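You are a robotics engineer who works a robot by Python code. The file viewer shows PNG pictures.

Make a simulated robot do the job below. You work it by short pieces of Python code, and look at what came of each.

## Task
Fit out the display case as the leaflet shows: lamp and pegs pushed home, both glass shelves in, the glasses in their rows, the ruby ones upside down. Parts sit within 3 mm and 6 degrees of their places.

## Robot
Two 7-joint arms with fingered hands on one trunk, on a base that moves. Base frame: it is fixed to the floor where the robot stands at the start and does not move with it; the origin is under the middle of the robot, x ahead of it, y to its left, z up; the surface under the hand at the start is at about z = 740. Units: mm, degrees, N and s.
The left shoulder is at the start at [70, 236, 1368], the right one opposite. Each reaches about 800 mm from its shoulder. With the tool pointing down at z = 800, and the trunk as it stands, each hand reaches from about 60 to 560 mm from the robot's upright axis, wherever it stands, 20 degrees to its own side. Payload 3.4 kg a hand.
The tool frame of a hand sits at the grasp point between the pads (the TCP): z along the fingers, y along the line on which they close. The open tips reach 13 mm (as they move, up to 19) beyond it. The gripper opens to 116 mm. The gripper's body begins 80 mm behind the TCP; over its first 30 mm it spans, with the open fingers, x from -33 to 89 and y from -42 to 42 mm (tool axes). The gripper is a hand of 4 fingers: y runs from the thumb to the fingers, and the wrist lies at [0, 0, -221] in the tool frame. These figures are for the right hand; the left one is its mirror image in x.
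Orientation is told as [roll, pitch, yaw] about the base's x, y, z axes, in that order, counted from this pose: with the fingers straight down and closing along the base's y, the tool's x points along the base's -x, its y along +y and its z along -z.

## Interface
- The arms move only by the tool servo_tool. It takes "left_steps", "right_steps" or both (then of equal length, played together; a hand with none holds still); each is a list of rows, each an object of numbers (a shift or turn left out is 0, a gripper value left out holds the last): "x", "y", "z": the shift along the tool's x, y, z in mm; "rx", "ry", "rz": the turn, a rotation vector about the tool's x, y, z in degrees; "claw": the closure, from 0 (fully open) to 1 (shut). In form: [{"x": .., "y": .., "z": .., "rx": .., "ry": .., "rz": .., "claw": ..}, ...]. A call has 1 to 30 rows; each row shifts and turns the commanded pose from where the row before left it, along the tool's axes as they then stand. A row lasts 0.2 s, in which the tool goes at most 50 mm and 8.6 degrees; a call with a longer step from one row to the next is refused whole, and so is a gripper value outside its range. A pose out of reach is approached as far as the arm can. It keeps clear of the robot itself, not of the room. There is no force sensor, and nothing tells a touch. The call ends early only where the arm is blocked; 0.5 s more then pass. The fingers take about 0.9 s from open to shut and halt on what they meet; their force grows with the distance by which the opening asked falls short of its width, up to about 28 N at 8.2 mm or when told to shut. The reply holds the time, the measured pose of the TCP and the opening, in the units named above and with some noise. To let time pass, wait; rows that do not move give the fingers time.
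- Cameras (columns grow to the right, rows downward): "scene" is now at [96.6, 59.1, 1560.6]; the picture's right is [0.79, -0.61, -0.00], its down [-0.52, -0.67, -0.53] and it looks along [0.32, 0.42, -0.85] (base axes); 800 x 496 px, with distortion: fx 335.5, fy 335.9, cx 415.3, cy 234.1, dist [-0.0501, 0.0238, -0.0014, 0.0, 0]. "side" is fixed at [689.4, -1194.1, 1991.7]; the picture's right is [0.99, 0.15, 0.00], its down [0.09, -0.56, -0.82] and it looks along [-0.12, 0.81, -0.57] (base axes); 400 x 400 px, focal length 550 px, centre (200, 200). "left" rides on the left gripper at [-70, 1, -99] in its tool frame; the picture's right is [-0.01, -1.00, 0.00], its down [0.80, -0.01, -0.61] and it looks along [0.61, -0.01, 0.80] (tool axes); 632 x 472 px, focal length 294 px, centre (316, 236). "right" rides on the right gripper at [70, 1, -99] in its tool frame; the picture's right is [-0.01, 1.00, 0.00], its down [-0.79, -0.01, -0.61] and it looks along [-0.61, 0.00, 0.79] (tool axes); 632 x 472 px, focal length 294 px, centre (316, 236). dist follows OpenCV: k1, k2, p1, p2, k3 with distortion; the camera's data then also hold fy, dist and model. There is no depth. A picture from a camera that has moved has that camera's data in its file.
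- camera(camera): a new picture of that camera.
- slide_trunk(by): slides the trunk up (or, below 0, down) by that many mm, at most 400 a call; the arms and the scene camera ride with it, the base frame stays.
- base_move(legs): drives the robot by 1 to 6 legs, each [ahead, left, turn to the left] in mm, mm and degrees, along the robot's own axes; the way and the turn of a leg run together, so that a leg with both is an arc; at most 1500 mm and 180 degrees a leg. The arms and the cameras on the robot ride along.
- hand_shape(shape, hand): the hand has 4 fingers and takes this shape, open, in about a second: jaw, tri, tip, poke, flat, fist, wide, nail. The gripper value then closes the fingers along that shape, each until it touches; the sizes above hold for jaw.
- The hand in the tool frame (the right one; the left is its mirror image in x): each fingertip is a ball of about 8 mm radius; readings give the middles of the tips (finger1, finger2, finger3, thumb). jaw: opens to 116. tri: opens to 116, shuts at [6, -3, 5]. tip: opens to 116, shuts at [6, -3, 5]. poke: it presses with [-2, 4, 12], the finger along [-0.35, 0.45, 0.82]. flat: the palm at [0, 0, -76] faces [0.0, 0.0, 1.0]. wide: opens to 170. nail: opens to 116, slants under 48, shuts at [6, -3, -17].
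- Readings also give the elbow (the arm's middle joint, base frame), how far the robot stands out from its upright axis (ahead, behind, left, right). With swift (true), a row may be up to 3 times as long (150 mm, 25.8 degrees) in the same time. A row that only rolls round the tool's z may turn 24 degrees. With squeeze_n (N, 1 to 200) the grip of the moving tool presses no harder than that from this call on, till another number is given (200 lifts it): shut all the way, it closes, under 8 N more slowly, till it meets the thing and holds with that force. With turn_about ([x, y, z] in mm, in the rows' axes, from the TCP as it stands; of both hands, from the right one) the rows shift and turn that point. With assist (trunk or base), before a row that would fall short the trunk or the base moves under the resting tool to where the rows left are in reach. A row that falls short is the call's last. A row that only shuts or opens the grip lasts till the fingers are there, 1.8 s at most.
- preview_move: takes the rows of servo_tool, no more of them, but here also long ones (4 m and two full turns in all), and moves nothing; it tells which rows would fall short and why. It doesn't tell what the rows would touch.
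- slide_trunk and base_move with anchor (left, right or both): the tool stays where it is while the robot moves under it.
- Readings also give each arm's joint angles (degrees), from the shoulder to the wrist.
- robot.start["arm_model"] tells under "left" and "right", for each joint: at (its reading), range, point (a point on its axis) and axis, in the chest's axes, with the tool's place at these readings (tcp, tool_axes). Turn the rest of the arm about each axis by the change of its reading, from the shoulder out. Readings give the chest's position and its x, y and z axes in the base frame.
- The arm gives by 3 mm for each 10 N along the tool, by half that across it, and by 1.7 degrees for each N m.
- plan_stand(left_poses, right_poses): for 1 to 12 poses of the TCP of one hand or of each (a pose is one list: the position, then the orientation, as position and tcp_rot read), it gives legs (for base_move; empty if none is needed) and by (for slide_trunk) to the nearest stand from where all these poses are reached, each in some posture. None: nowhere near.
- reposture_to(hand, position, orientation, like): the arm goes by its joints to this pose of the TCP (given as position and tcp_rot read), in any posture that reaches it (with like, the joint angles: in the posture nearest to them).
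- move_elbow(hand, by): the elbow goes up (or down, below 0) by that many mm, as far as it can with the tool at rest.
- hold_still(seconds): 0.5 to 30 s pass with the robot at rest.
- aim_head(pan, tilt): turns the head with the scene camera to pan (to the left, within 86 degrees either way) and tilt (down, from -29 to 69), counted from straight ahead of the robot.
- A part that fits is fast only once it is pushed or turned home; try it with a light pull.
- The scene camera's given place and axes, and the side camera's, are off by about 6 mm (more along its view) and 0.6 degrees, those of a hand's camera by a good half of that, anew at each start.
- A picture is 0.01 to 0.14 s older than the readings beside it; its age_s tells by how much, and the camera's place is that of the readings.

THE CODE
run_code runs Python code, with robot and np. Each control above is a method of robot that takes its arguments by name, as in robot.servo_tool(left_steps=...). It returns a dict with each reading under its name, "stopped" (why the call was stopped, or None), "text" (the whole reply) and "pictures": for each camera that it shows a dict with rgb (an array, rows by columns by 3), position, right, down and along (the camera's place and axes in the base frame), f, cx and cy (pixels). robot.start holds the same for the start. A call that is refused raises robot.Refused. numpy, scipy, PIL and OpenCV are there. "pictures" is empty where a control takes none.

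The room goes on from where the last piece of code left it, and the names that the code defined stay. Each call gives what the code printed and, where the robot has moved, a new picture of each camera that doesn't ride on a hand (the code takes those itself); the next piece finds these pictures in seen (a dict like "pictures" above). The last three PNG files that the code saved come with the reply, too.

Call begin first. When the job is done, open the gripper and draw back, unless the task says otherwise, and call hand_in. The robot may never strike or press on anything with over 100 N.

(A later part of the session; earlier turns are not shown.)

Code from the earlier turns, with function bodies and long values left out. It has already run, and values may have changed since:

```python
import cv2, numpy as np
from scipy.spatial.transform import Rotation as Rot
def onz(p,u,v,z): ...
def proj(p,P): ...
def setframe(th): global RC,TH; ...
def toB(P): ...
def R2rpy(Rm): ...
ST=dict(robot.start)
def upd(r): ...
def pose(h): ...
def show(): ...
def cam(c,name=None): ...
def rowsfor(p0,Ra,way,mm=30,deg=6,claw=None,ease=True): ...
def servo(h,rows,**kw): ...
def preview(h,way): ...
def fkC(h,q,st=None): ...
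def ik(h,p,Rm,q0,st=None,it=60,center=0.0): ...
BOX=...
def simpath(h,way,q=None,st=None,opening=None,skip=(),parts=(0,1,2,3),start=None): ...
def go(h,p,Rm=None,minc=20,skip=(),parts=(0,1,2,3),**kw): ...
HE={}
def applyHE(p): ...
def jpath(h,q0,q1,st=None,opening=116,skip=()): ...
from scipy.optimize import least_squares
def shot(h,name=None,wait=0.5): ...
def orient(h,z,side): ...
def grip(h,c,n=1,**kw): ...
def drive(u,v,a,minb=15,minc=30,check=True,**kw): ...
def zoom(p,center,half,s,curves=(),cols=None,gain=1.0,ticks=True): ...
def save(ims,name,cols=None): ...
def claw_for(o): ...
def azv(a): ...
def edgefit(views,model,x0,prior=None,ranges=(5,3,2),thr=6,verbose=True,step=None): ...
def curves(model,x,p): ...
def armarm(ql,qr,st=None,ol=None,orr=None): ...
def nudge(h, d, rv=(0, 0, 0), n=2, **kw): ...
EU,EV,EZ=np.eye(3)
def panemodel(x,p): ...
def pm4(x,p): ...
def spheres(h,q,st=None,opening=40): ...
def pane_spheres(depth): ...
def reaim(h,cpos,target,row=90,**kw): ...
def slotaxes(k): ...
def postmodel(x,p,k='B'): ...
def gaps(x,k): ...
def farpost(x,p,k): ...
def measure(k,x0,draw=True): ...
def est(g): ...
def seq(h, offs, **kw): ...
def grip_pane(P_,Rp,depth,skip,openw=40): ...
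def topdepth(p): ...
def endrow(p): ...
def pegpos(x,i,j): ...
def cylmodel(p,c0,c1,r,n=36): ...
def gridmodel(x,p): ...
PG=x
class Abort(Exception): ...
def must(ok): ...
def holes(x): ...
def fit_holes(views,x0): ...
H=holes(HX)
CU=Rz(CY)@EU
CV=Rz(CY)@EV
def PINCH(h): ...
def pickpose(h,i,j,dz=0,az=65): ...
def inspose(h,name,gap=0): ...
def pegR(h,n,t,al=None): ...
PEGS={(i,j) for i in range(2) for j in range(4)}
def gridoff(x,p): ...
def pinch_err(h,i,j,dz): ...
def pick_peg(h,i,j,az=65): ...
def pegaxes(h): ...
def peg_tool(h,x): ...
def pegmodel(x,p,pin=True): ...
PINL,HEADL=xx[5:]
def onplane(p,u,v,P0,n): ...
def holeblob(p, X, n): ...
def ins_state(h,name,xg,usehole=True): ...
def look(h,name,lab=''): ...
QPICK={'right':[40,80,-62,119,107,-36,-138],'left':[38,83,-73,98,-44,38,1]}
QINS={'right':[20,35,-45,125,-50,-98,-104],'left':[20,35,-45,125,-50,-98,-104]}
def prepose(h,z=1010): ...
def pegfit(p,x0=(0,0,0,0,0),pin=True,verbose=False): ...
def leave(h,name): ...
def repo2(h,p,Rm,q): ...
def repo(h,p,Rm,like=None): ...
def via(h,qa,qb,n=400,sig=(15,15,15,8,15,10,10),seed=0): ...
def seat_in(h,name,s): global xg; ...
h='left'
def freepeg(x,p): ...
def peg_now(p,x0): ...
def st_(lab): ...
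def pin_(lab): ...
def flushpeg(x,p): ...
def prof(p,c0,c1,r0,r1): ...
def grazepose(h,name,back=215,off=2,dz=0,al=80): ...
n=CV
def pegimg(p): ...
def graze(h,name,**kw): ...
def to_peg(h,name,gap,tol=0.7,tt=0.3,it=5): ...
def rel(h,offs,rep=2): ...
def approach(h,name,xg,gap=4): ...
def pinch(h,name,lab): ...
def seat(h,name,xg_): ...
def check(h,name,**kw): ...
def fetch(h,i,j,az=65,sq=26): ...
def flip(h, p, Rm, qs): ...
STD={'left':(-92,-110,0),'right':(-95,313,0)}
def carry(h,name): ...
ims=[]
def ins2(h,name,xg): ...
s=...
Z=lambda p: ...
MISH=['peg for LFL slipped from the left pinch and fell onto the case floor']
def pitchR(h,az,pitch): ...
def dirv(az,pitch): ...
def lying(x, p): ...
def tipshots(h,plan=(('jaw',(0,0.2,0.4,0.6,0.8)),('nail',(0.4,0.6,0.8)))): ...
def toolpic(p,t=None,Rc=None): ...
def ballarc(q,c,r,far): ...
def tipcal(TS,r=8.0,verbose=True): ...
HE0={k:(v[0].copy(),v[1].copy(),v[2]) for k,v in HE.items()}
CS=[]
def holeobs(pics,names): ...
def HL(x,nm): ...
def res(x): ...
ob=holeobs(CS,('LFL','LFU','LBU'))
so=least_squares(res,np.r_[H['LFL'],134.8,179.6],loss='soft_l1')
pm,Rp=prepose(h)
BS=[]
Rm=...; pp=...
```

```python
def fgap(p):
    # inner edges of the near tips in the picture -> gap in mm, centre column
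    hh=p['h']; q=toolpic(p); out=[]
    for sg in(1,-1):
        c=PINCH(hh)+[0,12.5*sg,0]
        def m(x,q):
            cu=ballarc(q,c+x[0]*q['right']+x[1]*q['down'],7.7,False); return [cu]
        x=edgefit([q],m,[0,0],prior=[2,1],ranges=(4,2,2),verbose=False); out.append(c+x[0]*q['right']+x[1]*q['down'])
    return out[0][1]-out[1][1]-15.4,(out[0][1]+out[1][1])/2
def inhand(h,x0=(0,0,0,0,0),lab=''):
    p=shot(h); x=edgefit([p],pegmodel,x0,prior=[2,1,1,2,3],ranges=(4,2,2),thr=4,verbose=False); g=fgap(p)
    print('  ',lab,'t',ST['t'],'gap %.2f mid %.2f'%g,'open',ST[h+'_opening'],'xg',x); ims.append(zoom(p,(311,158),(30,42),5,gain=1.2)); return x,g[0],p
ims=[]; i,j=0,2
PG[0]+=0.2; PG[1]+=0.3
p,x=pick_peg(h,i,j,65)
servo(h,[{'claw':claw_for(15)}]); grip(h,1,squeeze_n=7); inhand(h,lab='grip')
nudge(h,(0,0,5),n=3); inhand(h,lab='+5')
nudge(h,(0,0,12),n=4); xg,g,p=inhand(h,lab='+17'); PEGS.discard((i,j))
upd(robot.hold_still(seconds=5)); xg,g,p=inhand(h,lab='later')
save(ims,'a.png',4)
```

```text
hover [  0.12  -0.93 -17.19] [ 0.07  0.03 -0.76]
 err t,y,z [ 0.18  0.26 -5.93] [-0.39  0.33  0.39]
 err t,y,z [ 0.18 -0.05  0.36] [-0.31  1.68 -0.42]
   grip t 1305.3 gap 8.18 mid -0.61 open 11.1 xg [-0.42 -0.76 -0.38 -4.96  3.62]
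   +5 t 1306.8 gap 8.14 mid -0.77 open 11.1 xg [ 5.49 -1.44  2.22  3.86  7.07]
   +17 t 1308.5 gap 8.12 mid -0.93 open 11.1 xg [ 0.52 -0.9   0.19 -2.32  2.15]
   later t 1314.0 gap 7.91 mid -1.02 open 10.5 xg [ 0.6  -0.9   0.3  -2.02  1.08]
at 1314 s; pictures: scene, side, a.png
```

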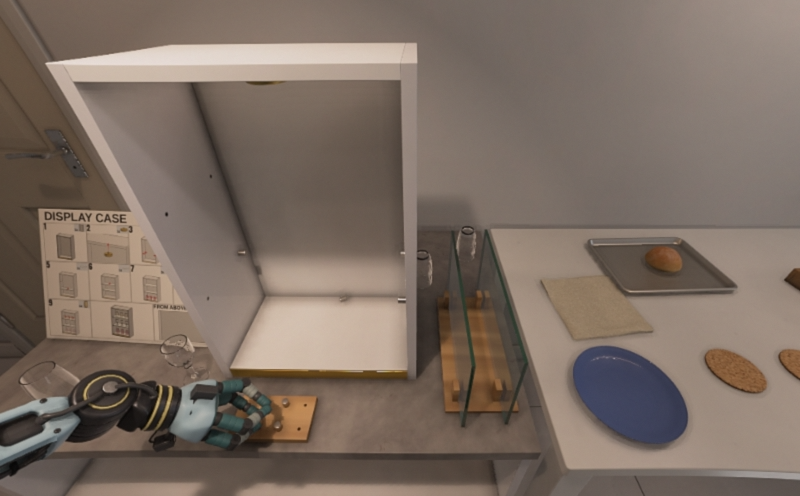

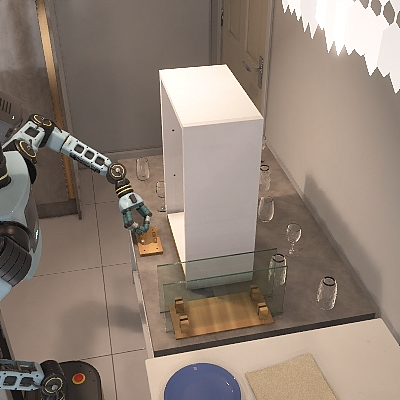

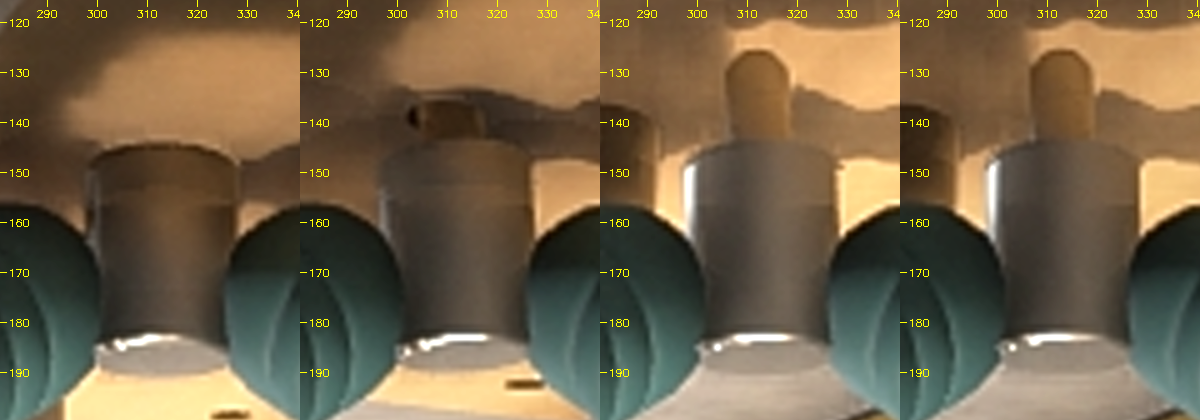

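```python
ims=[]
pp,Rm=pickpose(h,i,j,130); must(go(h,pp+[0,-20,0],Rm,mm=30,minc=5,skip=('block',),quiet=True))
carry(h,'LFL')
def approach(h,name,xg,gap=3.5):
    pp,Rm=inspose(h,name,PINL+9); n=CV if name[0]=='L' else -CV; xg=np.array(xg,float); xg[3]=0
    must(go(h,pp-3*CU,Rm,mm=20,minc=2,quiet=True)); cs=[]; xs=[]
    for k in range(5):
        s=ins2(h,name,xg); print(' e(t,z,n)',s['e'],'tilt z',round(s['tz'],1),'xg',s['xg'],'corr z,n',s['corr'],'gap %.2f'%fgap(s['p'])[0]); e=s['e']
        xs.append(s['xg']); xg=np.mean(xs,0)
        if s['corr'] is not None: cs.append(s['corr'])
        if s['corr'] is not None and abs(e[0])<0.9 and abs(e[1])<0.8 and abs(e[2]-gap)<1.5: break
        nudge(h,(e[0]*CU+e[1]*EZ+(e[2]-gap)*n)*(0.7 if k else 1),n=3 if k==0 else 2)
    s['cm']=np.mean(cs,0) if cs else None; return s
s=approach(h,'LFL',xg)
save([zoom(s['p'],(311,155),(35,50),7,gain=1.25),zoom(s['p'],(311,155),(35,50),7,curves(pegmodel,s['xg'],s['p']),gain=1.25)],'a.png',2)
```

```text
base [-248.14 -104.02    0.3 ]
REFUSED it found no way there; nothing moved
Traceback (most recent call last):
  File "code164", line 3, in <module>
    carry(h,'LFL')
    ~~~~~^^^^^^^^^
  File "code148", line 2, in carry
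    flip(h,*prepose(h),QINS[h]); pp,Rm=inspose(h,name,55); must(go(h,pp-20*CU,Rm,minc=10,quiet=True))
    ~~~~^^^^^^^^^^^^^^^^^^^^^^^
  File "code147", line 4, in flip
    must(drive(s0[0]-150,s0[1],s0[2],minc=10)); must(qgo(h,q,minc=35))
                                                ~~~~^^^^^^^^^^^^^^^^^^
  File "code97", line 4, in must
    if not ok: raise Abort('step not done')
               ^^^^^^^^^^^^^^^^^^^^^^^^^^^^
Abort: step not done
at 1318 s; pictures: scene, side
```

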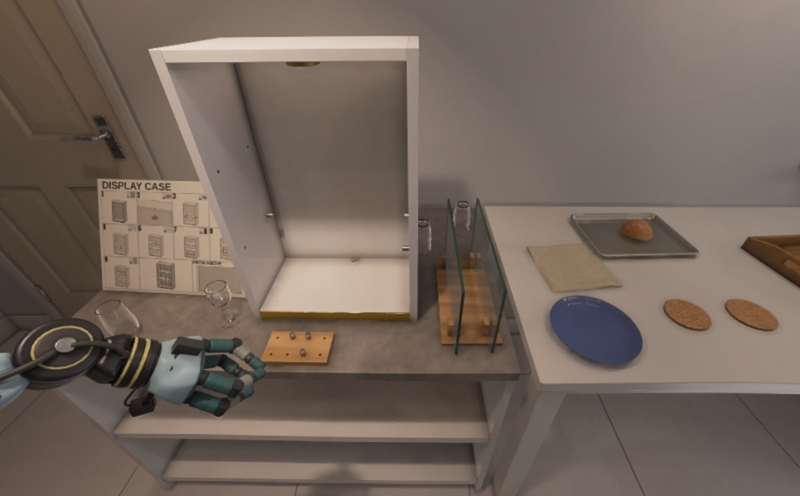

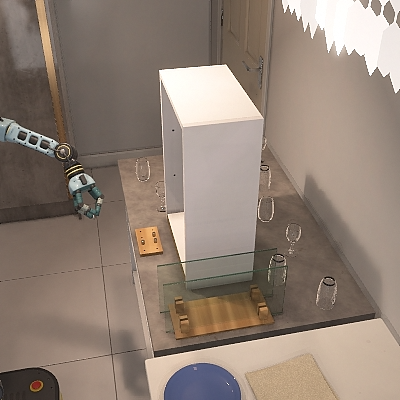

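```python
def try_repo(h,q):
    p,Rm,_,_=fkC(h,q)
    try: r=upd(robot.reposture_to(hand=h,position=[float(x) for x in toB(p)],orientation=[float(x) for x in R2rpy(RC@Rm)],like=[float(x) for x in q]))
    except robot.Refused as e: return None
    return not r.get('stopped')
def qgo(h,q,minc=35,mina=30):
    q=np.array(q,float); o='left' if h=='right' else 'right'; rng=np.random.default_rng(1)
    for it in range(8):
        q0=np.array(ST[h+'_joint angles'],float); c=jpath(h,q0,q,opening=ST[h+'_opening']); qo=ST[o+'_joint angles']
        aa=min((armarm(q0+(q-q0)*t,qo) if h=='left' else armarm(qo,q0+(q-q0)*t)) for t in np.linspace(0,1,20))
        if c[0]<minc or aa<mina: print('NOT MOVED: joint path clearance',c,aa,np.round(q)); return False
        fr=[]
        for f in(1,0.8,0.65,0.5,0.4,0.3,0.2,0.12):
            Pq=np.array([fkC(h,q0+(q-q0)*f*t)[0] for t in np.linspace(0,1,9)])
            if max(np.linalg.norm(Pq-np.linspace(Pq[0],Pq[-1],9),axis=1).max()/90,(min(Pq[0,2],Pq[-1,2])-Pq[:,2].min())/30)<1: fr.append(f)
        done=None
        for f in fr:
            for k in range(2):
                qk=q0+(q-q0)*f+(rng.normal(size=7)*1.5 if k else 0); done=try_repo(h,qk)
                if done is not None: break
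            if done is not None: break
            if f==1:
                p,Rm,_,_=fkC(h,q); ok,c,qq,mm=simpath(h,[(p,Rm)])
                if ok and c[0]>25 and mm>3 and np.abs(qq-q).max()<30 and np.abs(q-q0).max()<75 and q[5]*q0[5]>0 and min(abs(q[5]),abs(q0[5]))>15:
                    if go(h,p,Rm,minc=25,quiet=True): return True
        if not done: print('qgo failed',done); return False
        print('  q',np.round(ST[h+'_joint angles']),'f',f)
        if f==1: return True
    return False
q,ok=ik(h,*prepose(h),QINS[h],st=(-92,-110,0,1150.))
must(qgo(h,q)); must(drive(*STD[h],minc=15)); must(go(h,*prepose(h),minc=15,quiet=True))
pp,Rm=inspose(h,'LFL',55); must(go(h,pp-20*CU,Rm,minc=10,quiet=True))
def approach(h,name,xg,gap=3.5):
    pp,Rm=inspose(h,name,PINL+9); n=CV if name[0]=='L' else -CV; xg=np.array(xg,float); xg[3]=0
    must(go(h,pp-3*CU,Rm,mm=20,minc=2,quiet=True)); cs=[]; xs=[]
    for k in range(5):
        s=ins2(h,name,xg); print(' e(t,z,n)',s['e'],'tilt z',round(s['tz'],1),'xg',s['xg'],'corr z,n',s['corr'],'gap %.2f'%fgap(s['p'])[0]); e=s['e']
        xs.append(s['xg']); xg=np.mean(xs,0)
        if s['corr'] is not None: cs.append(s['corr'])
        if s['corr'] is not None and abs(e[0])<0.9 and abs(e[1])<0.8 and abs(e[2]-gap)<1.5: break
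        nudge(h,(e[0]*CU+e[1]*EZ+(e[2]-gap)*n)*(0.7 if k else 1),n=3 if k==0 else 2)
    s['cm']=np.mean(cs,0) if cs else None; return s
s=approach(h,'LFL',xg)
save([zoom(s['p'],(311,155),(35,50),7,gain=1.25),zoom(s['p'],(311,155),(35,50),7,curves(pegmodel,s['xg'],s['p']),gain=1.25)],'a.png',2)
```

```text
q [ 34.  69. -55. 121. -55. -15. -26.] f 0.4
  q [ 47.  52. -75. 125. -42. -98. -80.] f 0.8
  q [  19.   35.  -46.  126.  -54. -102. -109.] f 1
base [ -92.36 -114.05    0.4 ]
 e(t,z,n) [ 2.98 -0.03  7.67] tilt z -1.3 xg [ 0.68 -0.86 -0.03 -0.    1.46] corr z,n [-0.31  1.2 ] gap 9.82
 e(t,z,n) [-2.2  -1.14  3.66] tilt z -1.8 xg [ 2.13 -0.95  0.87 -0.    1.92] corr z,n [-0.07  0.65] gap 9.46
 e(t,z,n) [-0.68 -0.77  2.34] tilt z -1.5 xg [ 2.16 -0.93  0.79 -0.    1.63] corr z,n [-0.06 -0.72] gap 7.95
at 1335 s; pictures: scene, side, a.png
```

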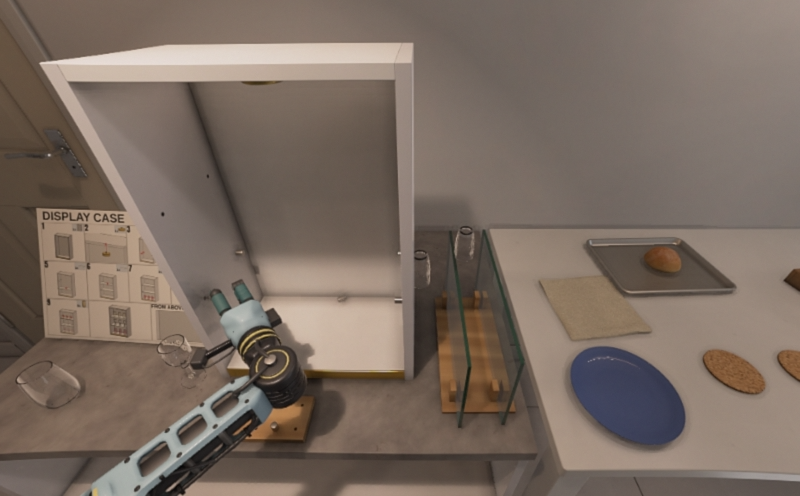

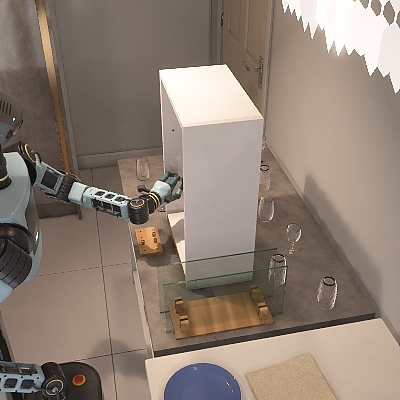

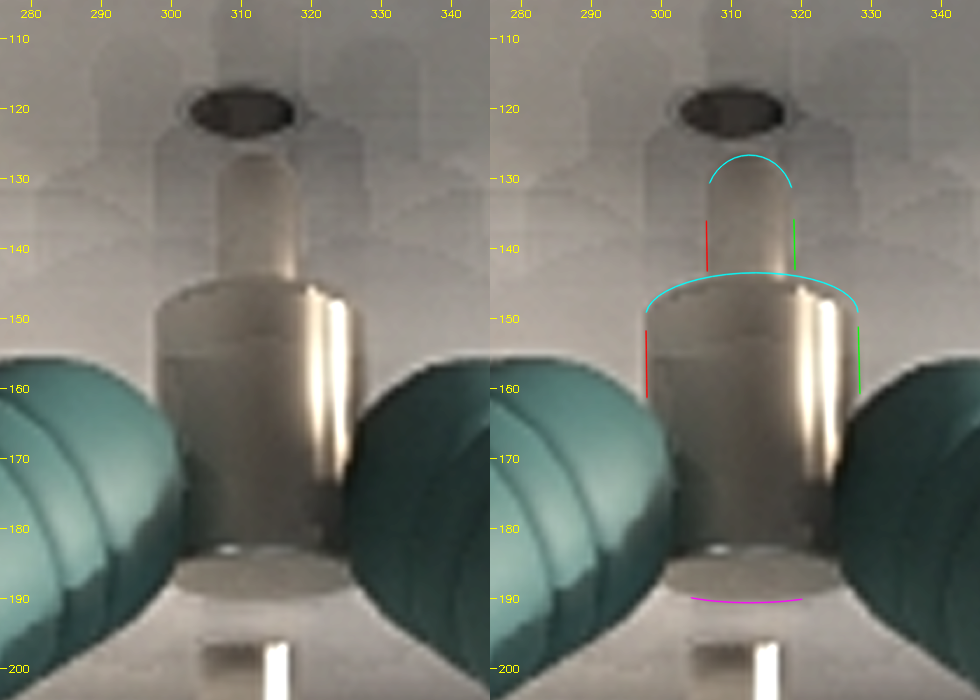

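```python
ims=[]; name='LFL'; e=s['e']
Z=lambda p:ims.append(zoom(p,(311,155),(30,45),5,gain=1.25))
nudge(h,(e[2]+3.5)*n-0.2*CU-0.7*EZ,n=4); p,v=pinch(h,name,'in'); Z(p)
save(ims,'a.png',4)
```

```text
in pinch t,z,n [ -3.22  -0.58 -17.7 ] 8.4
at 1337 s; pictures: scene, side, a.png
```

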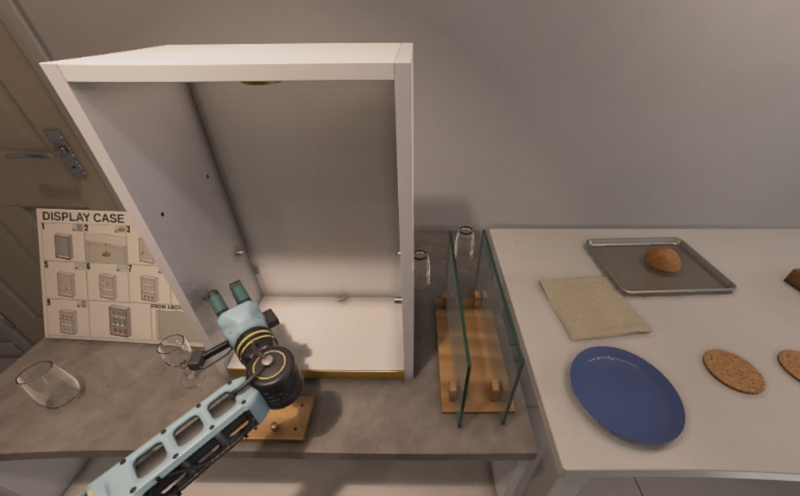

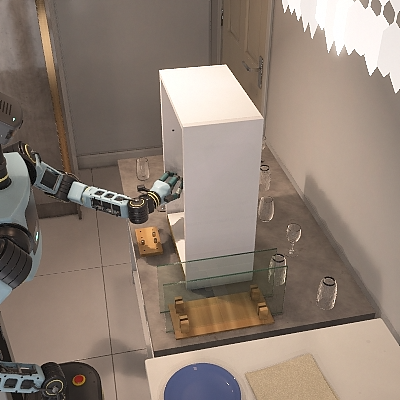

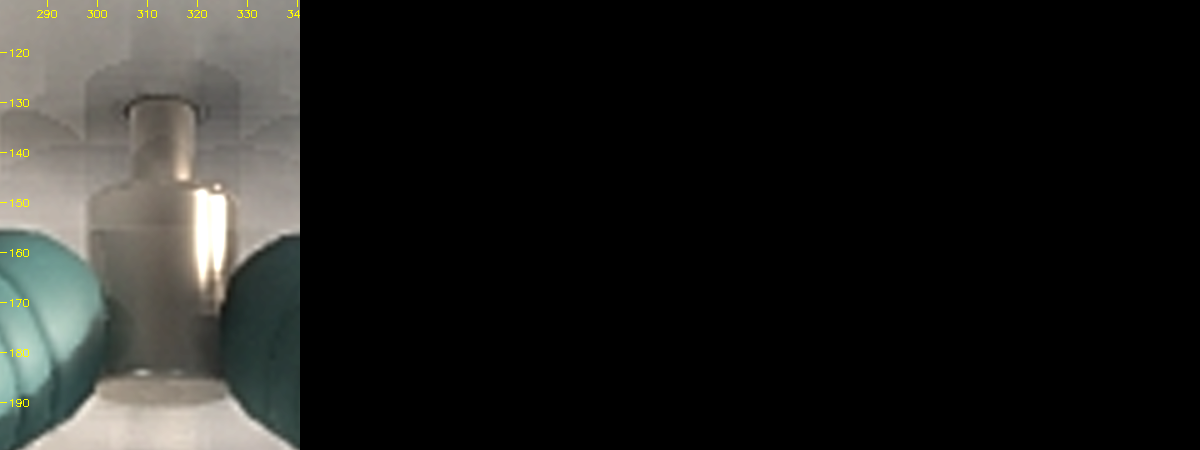

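```python
nudge(h,2.0*n,n=2); p,v=pinch(h,name,'+2'); Z(p)
nudge(h,2.0*n+0.3*CU,n=2); p,v=pinch(h,name,'+4'); Z(p)
save(ims,'a.png',4)
```

```text
+2 pinch t,z,n [ -1.38  -0.27 -16.13] 8.4
   +4 pinch t,z,n [ -1.4   -0.59 -14.2 ] 7.1
at 1341 s; pictures: scene, side, a.png
```

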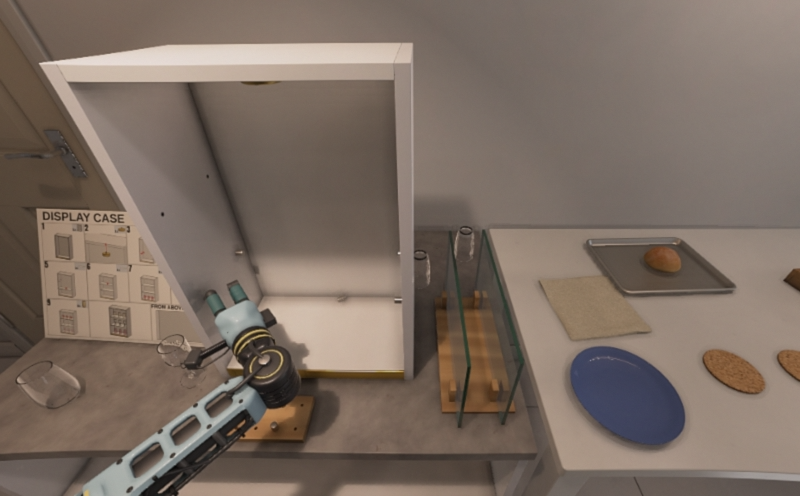

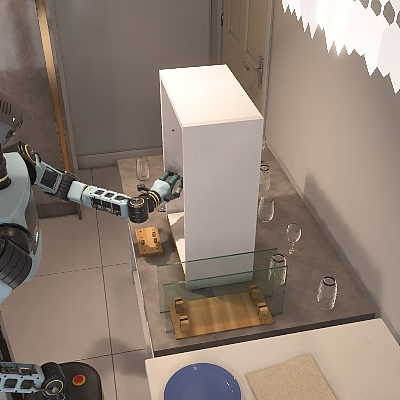

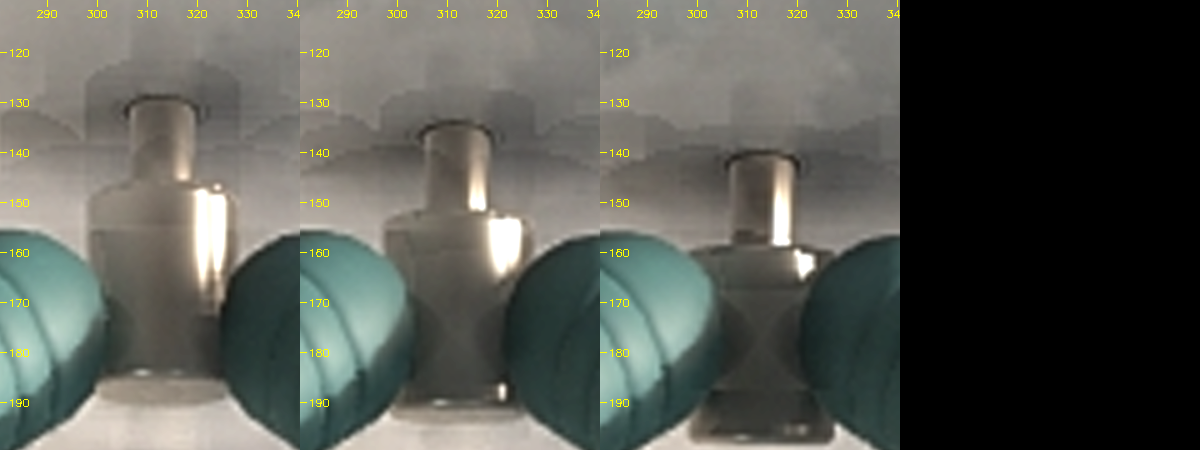

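```python
p0,Ra=pose(h)
Rb=orient(h,dirv(0,68),-CU)
pin_t=np.array([545,150,768+19.])
pb=pin_t-Rb@PINCH(h)
Rmid=Rot.from_matrix([Ra,Rb]).mean().as_matrix()
way=[(p0-8*n,Ra),(p0-45*n+10*CU-15*EZ,Ra),(np.array([530,170,870.]),Rmid),(pb+[0,0,40],Rb),(pb,Rb)]
print(simpath(h,way[1:],start=way[0])); t=preview(h,way); print(t)
rows=rowsfor(p0,Ra,way,mm=40,deg=8.3,ease=False); print(len(rows))
```

```text
(True, (9.0, 'case_f', 3), array([ 40.58,   4.65,  -2.25,  62.14,   5.41, -80.73, -90.23]), 26.945605184134365)
every row is in reach
left fingertips at the last pose, as now bent (base frame): [[460.0, 326.0, 788.0], [491.0, 342.0, 803.0], [486.0, 354.0, 803.0], [453.0, 346.0, 788.0]]
16
at 1341 s; pictures: scene, side
```

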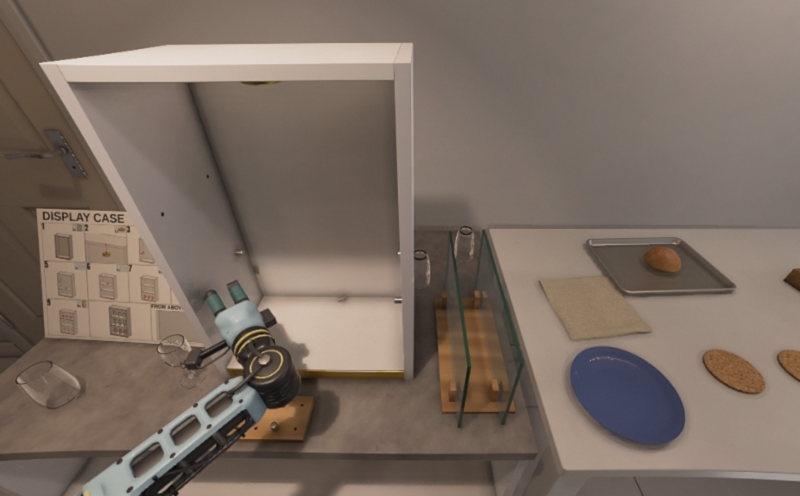

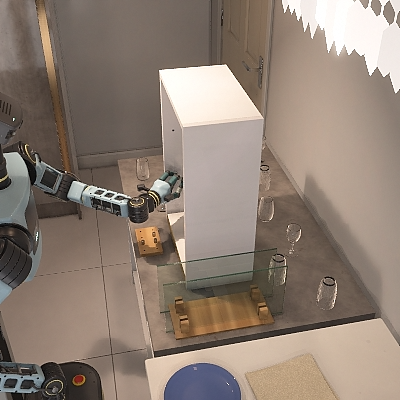

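```python
way[0]=(p0-8*n+2*CU,Ra)
rows=rowsfor(p0,Ra,way[:1],mm=4.5,deg=8.3,ease=False)+rowsfor(*way[0],way[1:3],mm=40,deg=8.3,ease=False)+rowsfor(*way[2],way[3:4],mm=30,deg=8.3,ease=False)+rowsfor(*way[3],way[4:],mm=15,deg=8.3,ease=False)
servo(h,rows,squeeze_n=4); p=shot(h,wait=0); print(ST[h+'_opening'],p['tcp']+p['R']@PINCH(h))
save([p['rgb'],zoom(p,(311,155),(40,45),5,gain=1.0)],'a.png',2)
```

```text
0.2 [545.95 151.85 785.81]
at 1345 s; pictures: scene, side, a.png
```

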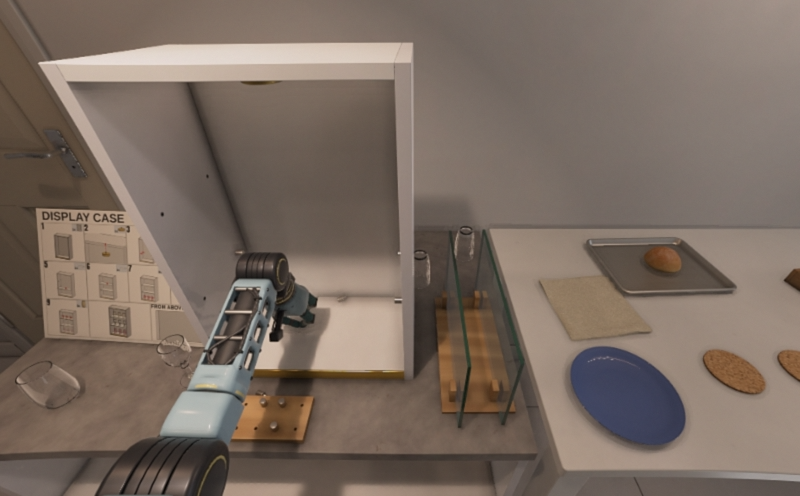

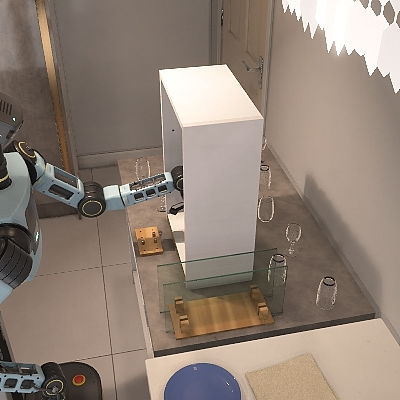

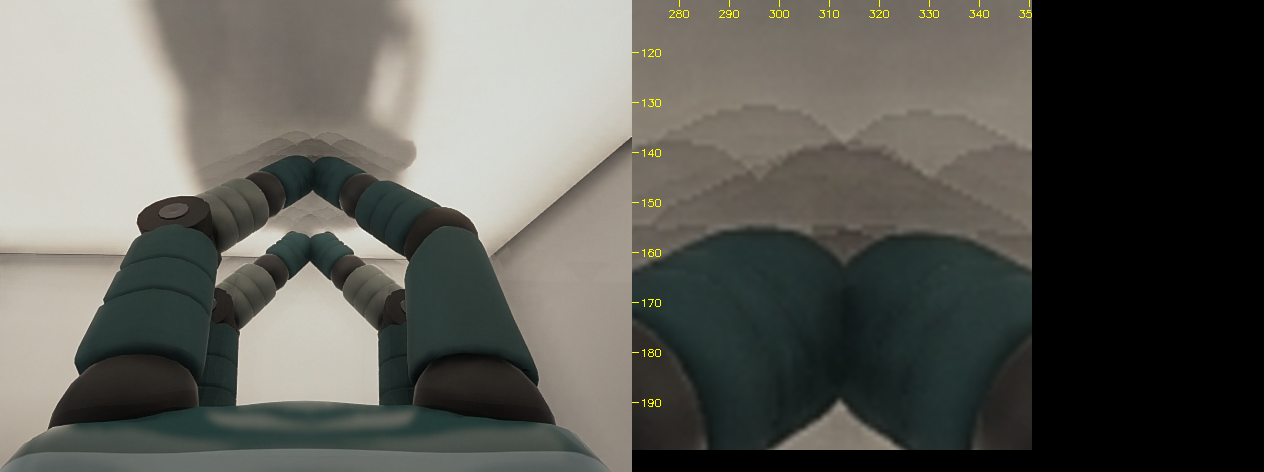

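```python
MISH.append('second peg for LFL slipped from the pinch and fell')
nudge(h,(0,0,60),n=3)
sc=cam('scene'); sd=cam('side')
save([zoom(sc,(270,400),(60,45),8,gain=1.2),zoom(sd,(155,235),(40,45),8,gain=1.2)],'a.png',2)
print(onz(sc,264,395,746))
```

```text
[399.19 186.16 746.  ]
at 1347 s; pictures: scene, side, a.png
```

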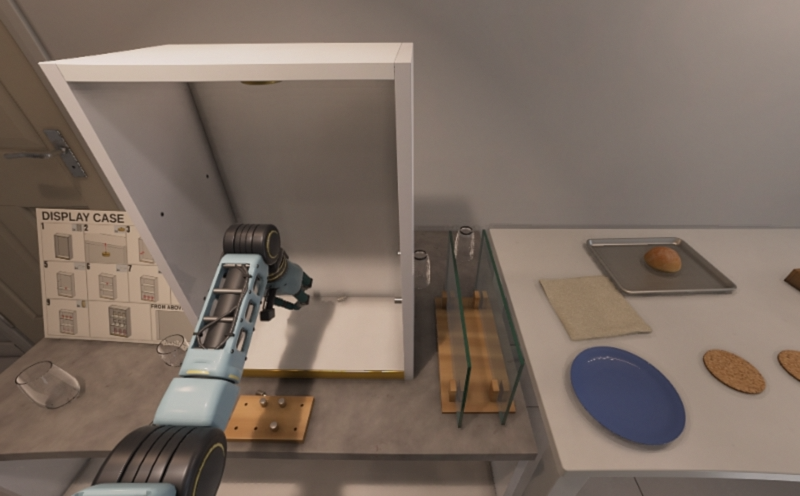

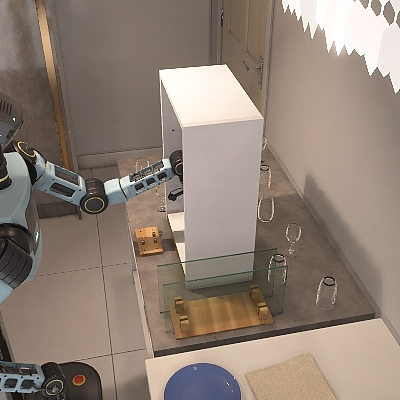

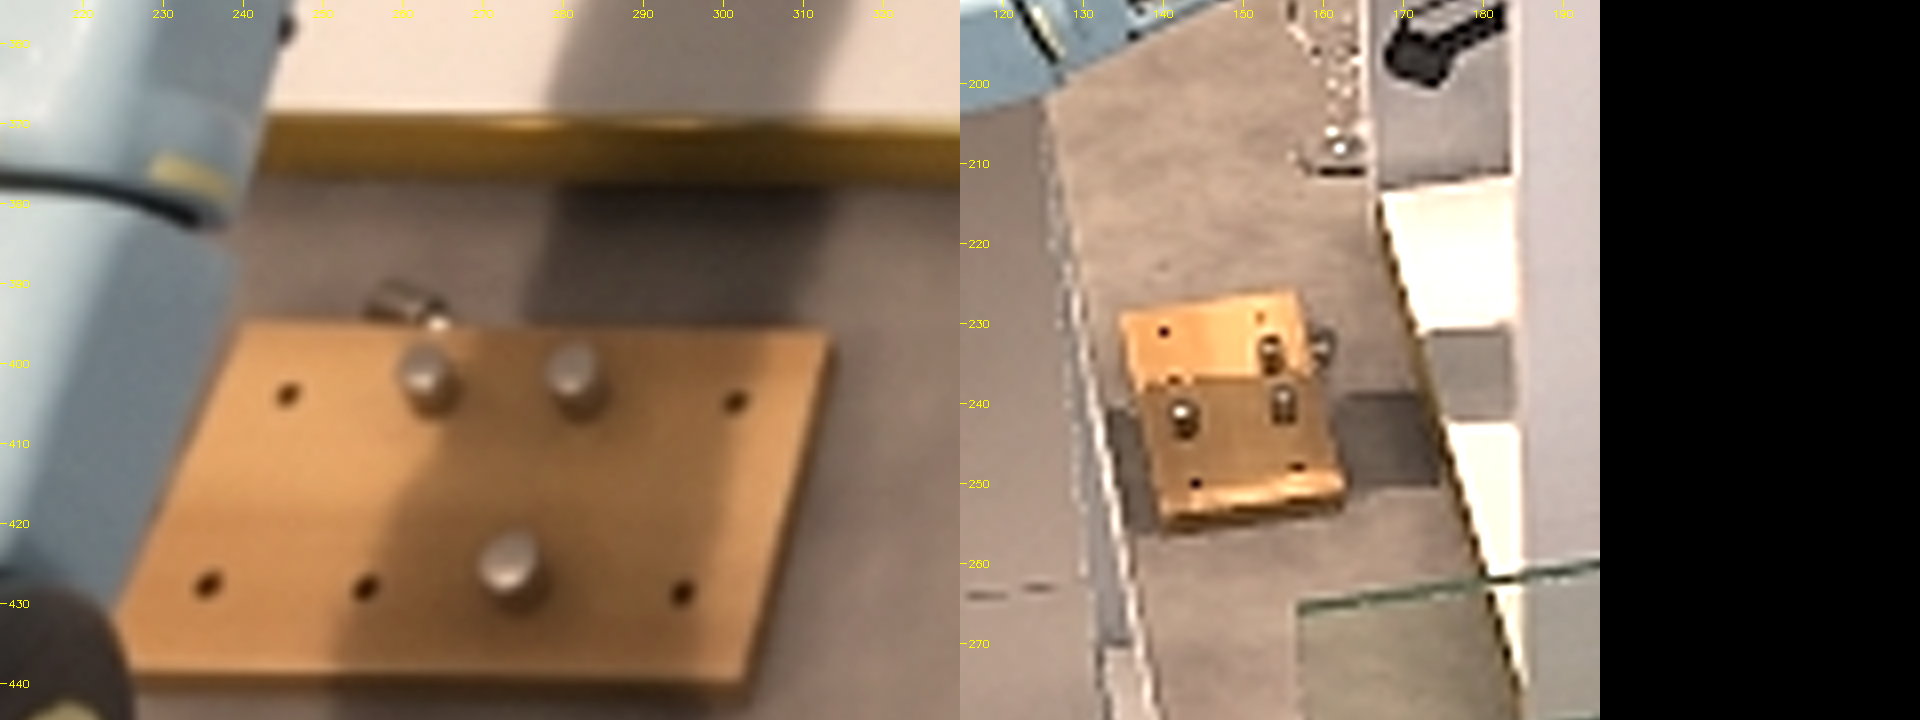

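```python
MISH[-1]='second peg for LFL slipped from the pinch and fell; ended on the counter behind the block'
BOX['loosepeg2']=((398,175,740),(415,205,753))
for nm in('LFL','LBL','LFU','LBU'): H[nm]=H[nm]-0.4*CU
def vgap(p):
    q=toolpic(p); c=proj(q,PINCH(p['h'])); r=int(round(c[1]))
    im=cv2.GaussianBlur(p['rgb'].astype(np.float32),(0,0),0.6)[r-4:r+4].mean(0); g=im[:,1]-im[:,0]; g=g/(im.sum(1)+30)
    c0=int(round(c[0])); mid=np.median(g[c0-5:c0+6]); out=[]
    for sg in(-1,1):
        fin=np.median(g[c0+sg*20:c0+sg*26:sg]); th=(mid+fin)/2
        for k in range(4,22):
            a,b=g[c0+sg*k],g[c0+sg*(k+1)]
            if a<th<=b: out.append(c0+sg*(k+(th-a)/(b-a))); break
        else: out.append(np.nan)
    return (out[1]-out[0])*((PINCH(p['h'])-q['position'])@q['along'])/294,out
print(vgap(s['p']))
for ij in((1,2),(1,1),(0,1)):
  for az in(35,50,65):
    pp,Rm=pickpose(h,*ij,90,az); pk,_=pickpose(h,*ij,0,az); pi_,Ri=inspose(h,'LFL',55)
    q0,ok=ik(h,pi_-20*CU,Ri,QINS[h])
    r=simpath(h,[(np.array([400,170,930.]),Rot.from_matrix([Ri,Rm]).mean().as_matrix()),(pp,Rm),(pk,Rm)],q=q0,start=(pi_-20*CU,Ri),opening=23,skip=('block','loosepeg2')); print(ij,az,r[0],r[1],np.round(r[2]),round(r[3]))
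```

```text
(np.float64(7.988127890651586), [np.float32(304.65024), np.float32(325.73608)])
(1, 2) 35 True (14.9, 'counter', 3) [ -14.   39.    3.  109.   63.  -51. -124.] 8
(1, 2) 50 True (14.9, 'counter', 3) [  -8.   44.   -1.  100.   80.  -57. -144.] 7
(1, 2) 65 True (14.9, 'counter', 3) [   3.   48.   -8.   90.   92.  -66. -161.] 8
(1, 1) 35 True (14.9, 'counter', 3) [ -13.   36.   -1.  112.   55.  -51. -118.] 8
(1, 1) 50 True (14.9, 'counter', 3) [  -7.   42.   -4.  104.   74.  -56. -138.] 7
(1, 1) 65 True (14.9, 'counter', 3) [   3.   45.  -11.   95.   87.  -64. -155.] 8
(0, 1) 35 True (14.9, 'counter', 3) [ -24.   38.    3.  120.   55.  -48. -117.] 6
(0, 1) 50 True (14.9, 'counter', 3) [ -19.   44.    2.  113.   74.  -53. -138.] 7
(0, 1) 65 True (14.9, 'counter', 3) [ -10.   49.   -5.  104.   88.  -60. -154.] 8
at 1347 s; pictures: none, as the robot has not moved
```

```python
ims=[]; AZ=50
def route(h,way,minc=8,skip=(),mm=45,deg=8.3,**kw):
    t=preview(h,way)
    if not t.startswith('every row'): print('NOT MOVED:',t.split('\n')[0]); return False
    ok,c,q,m_=simpath(h,way,skip=skip)
    if c[0]<minc: print('NOT MOVED: clearance',c); return False
    p0,Ra=pose(h); ok=servo(h,rowsfor(p0,Ra,way[:-1],mm=mm,deg=deg,ease=False)+rowsfor(*(way[-2] if len(way)>1 else (p0,Ra)),way[-1:],mm=min(mm,30),deg=deg)+[{}],**kw)
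    return ok
grip(h,claw_for(23),squeeze_n=200)
i,j=1,2
pp,Rm=pickpose(h,i,j,90,AZ); pi_,Ri=inspose(h,'LFL',55); MID=(np.array([400,170,930.]),Rot.from_matrix([Ri,Rm]).mean().as_matrix())
must(route(h,[(np.array([480,150,900.]),pose(h)[1]),MID,(pp,Rm),pickpose(h,i,j,18,AZ)],skip=('block','loosepeg2'))); show()
def pick_peg(h,i,j,az=65,bias=0.8):
    t=azv(az if h=='right' else -az)
    e,p,x=pinch_err(h,i,j,0); print('hover',e,x)
    nudge(h,e+[0,0,6]+bias*t,n=3); es=[]
    for k in range(6):
        e,p,x=pinch_err(h,i,j,0); e=e+bias*t; et=np.array([e@t,e@np.cross(EZ,t),e[2]]); print(' err t,y,z',et,x)
        if abs(et[0])<0.6 and abs(et[1])<1.2 and abs(et[2])<0.8: break
        nudge(h,e*(0.7 if k else 1),n=2)
    return p,x
p,x=pick_peg(h,i,j,AZ); ims.append(zoom(p,(311,158),(30,42),7,curves(gridoff,x,p),gain=1.2))
servo(h,[{'claw':claw_for(15)}]); grip(h,1,squeeze_n=20); p=shot(h,wait=0); print(fgap(p),p['tips']); ims.append(zoom(p,(311,158),(30,42),7,gain=1.2))
save(ims,'a.png',2)
```

```text
left C [389.16 169.74 801.4 ] x [ 0.44 -0.52  0.73] y [-0.77 -0.64  0.  ] z [ 0.47 -0.56 -0.68] open 21.9 jaw q [-3.7, 27.2, 12.2, 102.3, 66.8, -75.5, -146.3] elbow [-13.42 253.03 910.3 ]
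right C [  16.14 -459.49  583.8 ] x [-0.29  0.94 -0.2 ] y [ 0.96  0.27 -0.11] z [-0.05 -0.22 -0.97] open 21.9 jaw q [-54.9, 20.0, 0.3, 114.5, 0.3, -64.6, -0.4] elbow [-214.74 -444.33  980.8 ]
base [ -92.36 -114.05    0.4 ] chest z 1152.3 out [526.0, 263.0, 463.0, 391.0] t 1352.7
hover [ -3.99  -1.59 -20.85] [-0.19  0.11 -0.33]
 err t,y,z [ 0.7   1.91 -5.49] [-0.62  0.01 -0.76]
 err t,y,z [-0.16 -0.74  0.46] [-0.66  0.01 -0.18]
(np.float64(10.290643750081001), np.float64(0.976802474013847)) [[-19.5  10.    4.4]
 [ 18.9   4.8   2.3]
 [ 19.2  -5.4   2.2]
 [-18.8 -10.3   2.6]]
at 1359 s; pictures: scene, side, a.png
```

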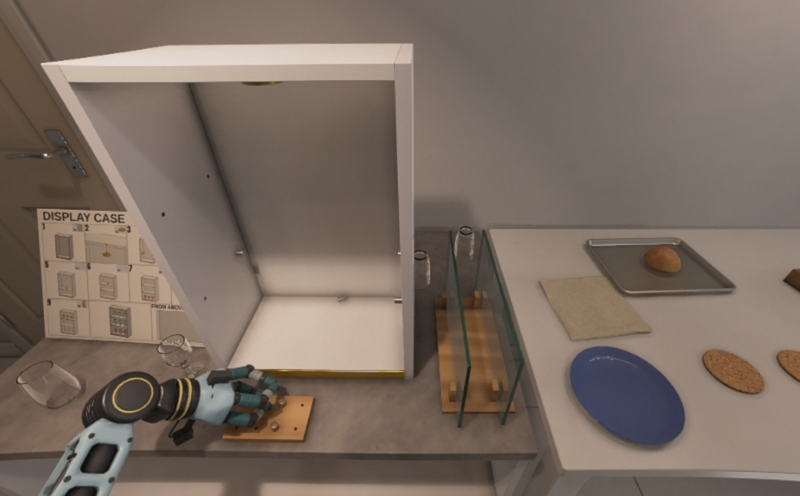

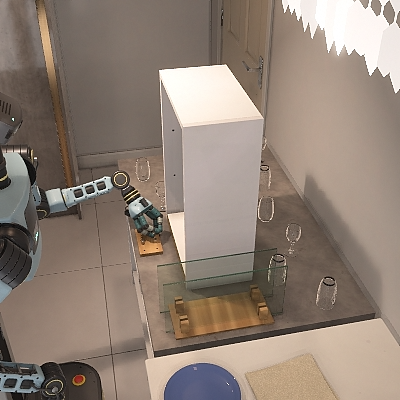

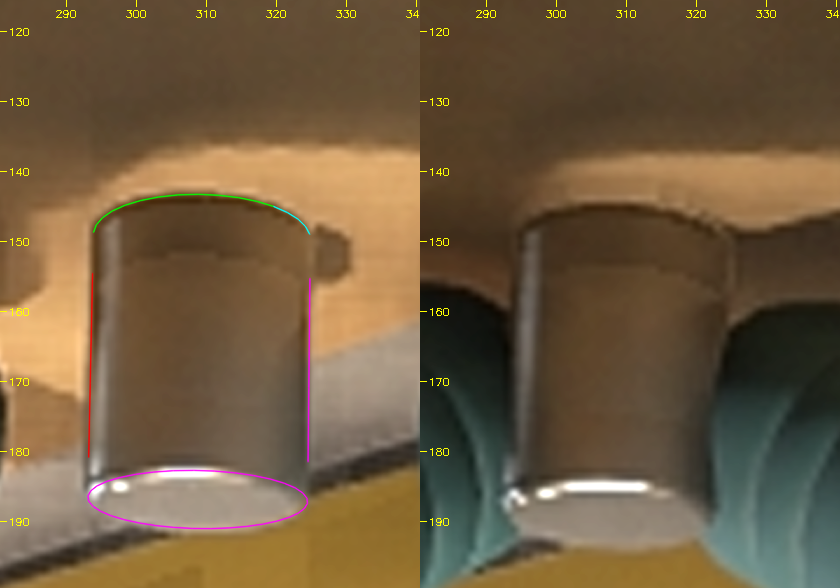

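```python
ims=[]
def gl(lab):
    p=shot(h); T=p['tips']; t=azv(AZ if h=='right' else -AZ); x=edgefit([p],pegmodel,[0,0,0,0,0],prior=[2,2,2,2,3],ranges=(4,2,2),thr=4,verbose=False)
    e=pegpos(PG,i,j)-(p['tcp']+p['R']@PINCH(h))
    print(lab,'half gap',(T[0,1]-T[3,1])/2,'open',ST[h+'_opening'],'nominal offset t',round(e@t,2),'fit',x); ims.append(zoom(p,(311,158),(30,42),6,gain=1.3)); return p
gl('held')
grip(h,claw_for(20),squeeze_n=200); gl('open')
t=azv(-AZ); nudge(h,-1.0*t+0.7*np.cross(EZ,t)*(-1),n=2); gl('moved')
servo(h,[{'claw':claw_for(14)}]); grip(h,1,squeeze_n=6); gl('6N')
grip(h,1,n=2,squeeze_n=20); gl('20N')
save(ims,'a.png',5)
```

```text
held half gap 10.15 open 10.3 nominal offset t -0.8 fit [ 0.13  0.58 -0.4  10.66 -1.56]
open half gap 13.850000000000001 open 17.3 nominal offset t -0.28 fit [-0.39  1.17 -0.77  1.56 -1.57]
moved half gap 14.85 open 17.0 nominal offset t 0.72 fit [-1.48  0.84 -0.98 -0.88 -2.38]
6N half gap 10.75 open 2.5 nominal offset t 0.43 fit [ 2.04  1.08  1.38  9.22 -2.02]
20N half gap 9.2 open 3.1 nominal offset t -2.1 fit [-2.26  1.16  0.46 14.94 -2.71]
at 1366 s; pictures: scene, side, a.png
```

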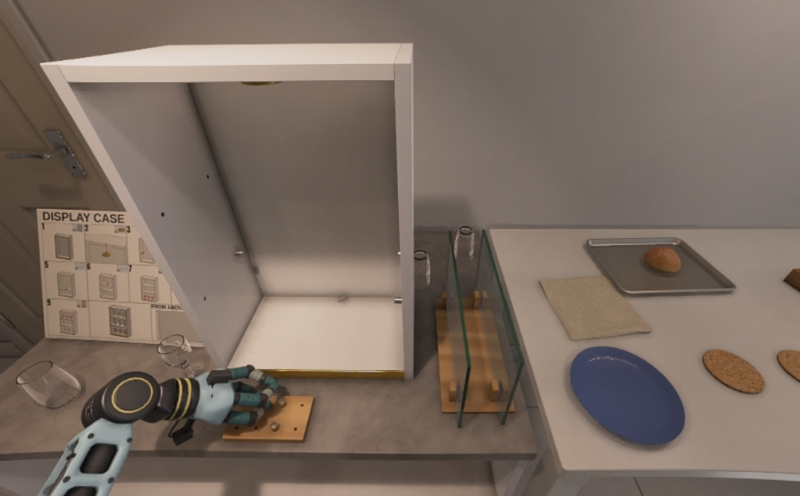

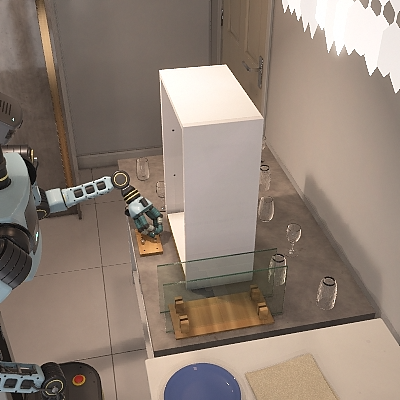

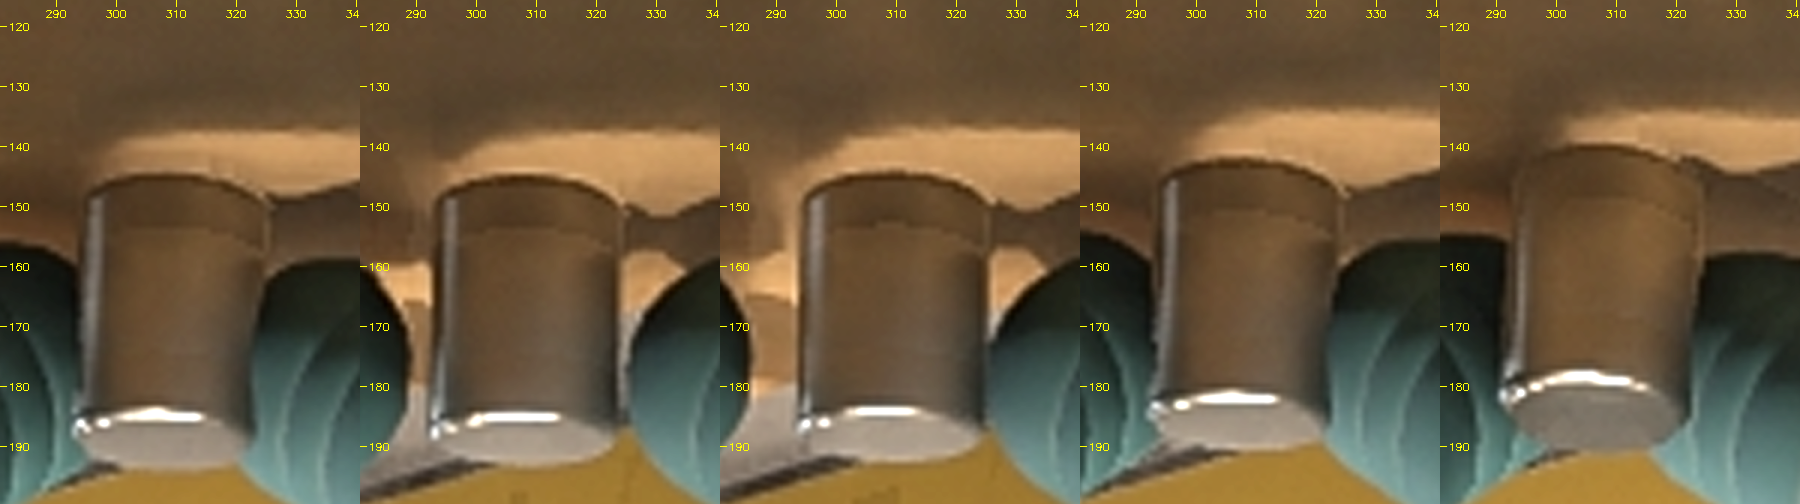

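```python
ims=[]
grip(h,claw_for(26),n=4,squeeze_n=200); gl('open')
def settle_at(off):
    t=azv(AZ if h=='right' else -AZ)
    for k in range(5):
        e,p,x=pinch_err(h,i,j,0); e=e-off*t; et=np.array([e@t,e@np.cross(EZ,t),e[2]])
        if abs(et[0])<0.5 and abs(et[1])<0.8 and abs(et[2])<0.8: break
        nudge(h,e*0.75,n=2)
    print(' err',et,x)
for off in(1.5,3):
    settle_at(off); gl('before %.1f'%off)
    grip(h,1,n=3,squeeze_n=6); gl('6N %.1f'%off)
    grip(h,claw_for(26),n=4,squeeze_n=200)
save(ims,'a.png',5)
```

```text
open half gap 21.25 open 25.0 nominal offset t 0.37 fit [-0.87  0.53 -0.42  0.05  1.38]
 err [ 0.25 -0.4  -0.2 ] [ 0.42 -0.45 -0.07]
before 1.5 half gap 20.950000000000003 open 24.9 nominal offset t 1.1 fit [ 1.06  0.51  0.03  0.07 -0.34]
6N 1.5 half gap 12.2 open 3.2 nominal offset t 1.19 fit [ 3.51  1.44  1.04  4.24 -6.93]
 err [0.28 0.77 0.22] [ 0.37 -0.1  -0.77]
before 3.0 half gap 20.95 open 24.8 nominal offset t 3.02 fit [ 3.62 -0.58 -0.03  2.59  0.89]
6N 3.0 half gap 12.75 open 10.1 nominal offset t 2.91 fit [ 2.42 -0.13 -0.55  1.35  0.81]
at 1382 s; pictures: scene, side, a.png
```

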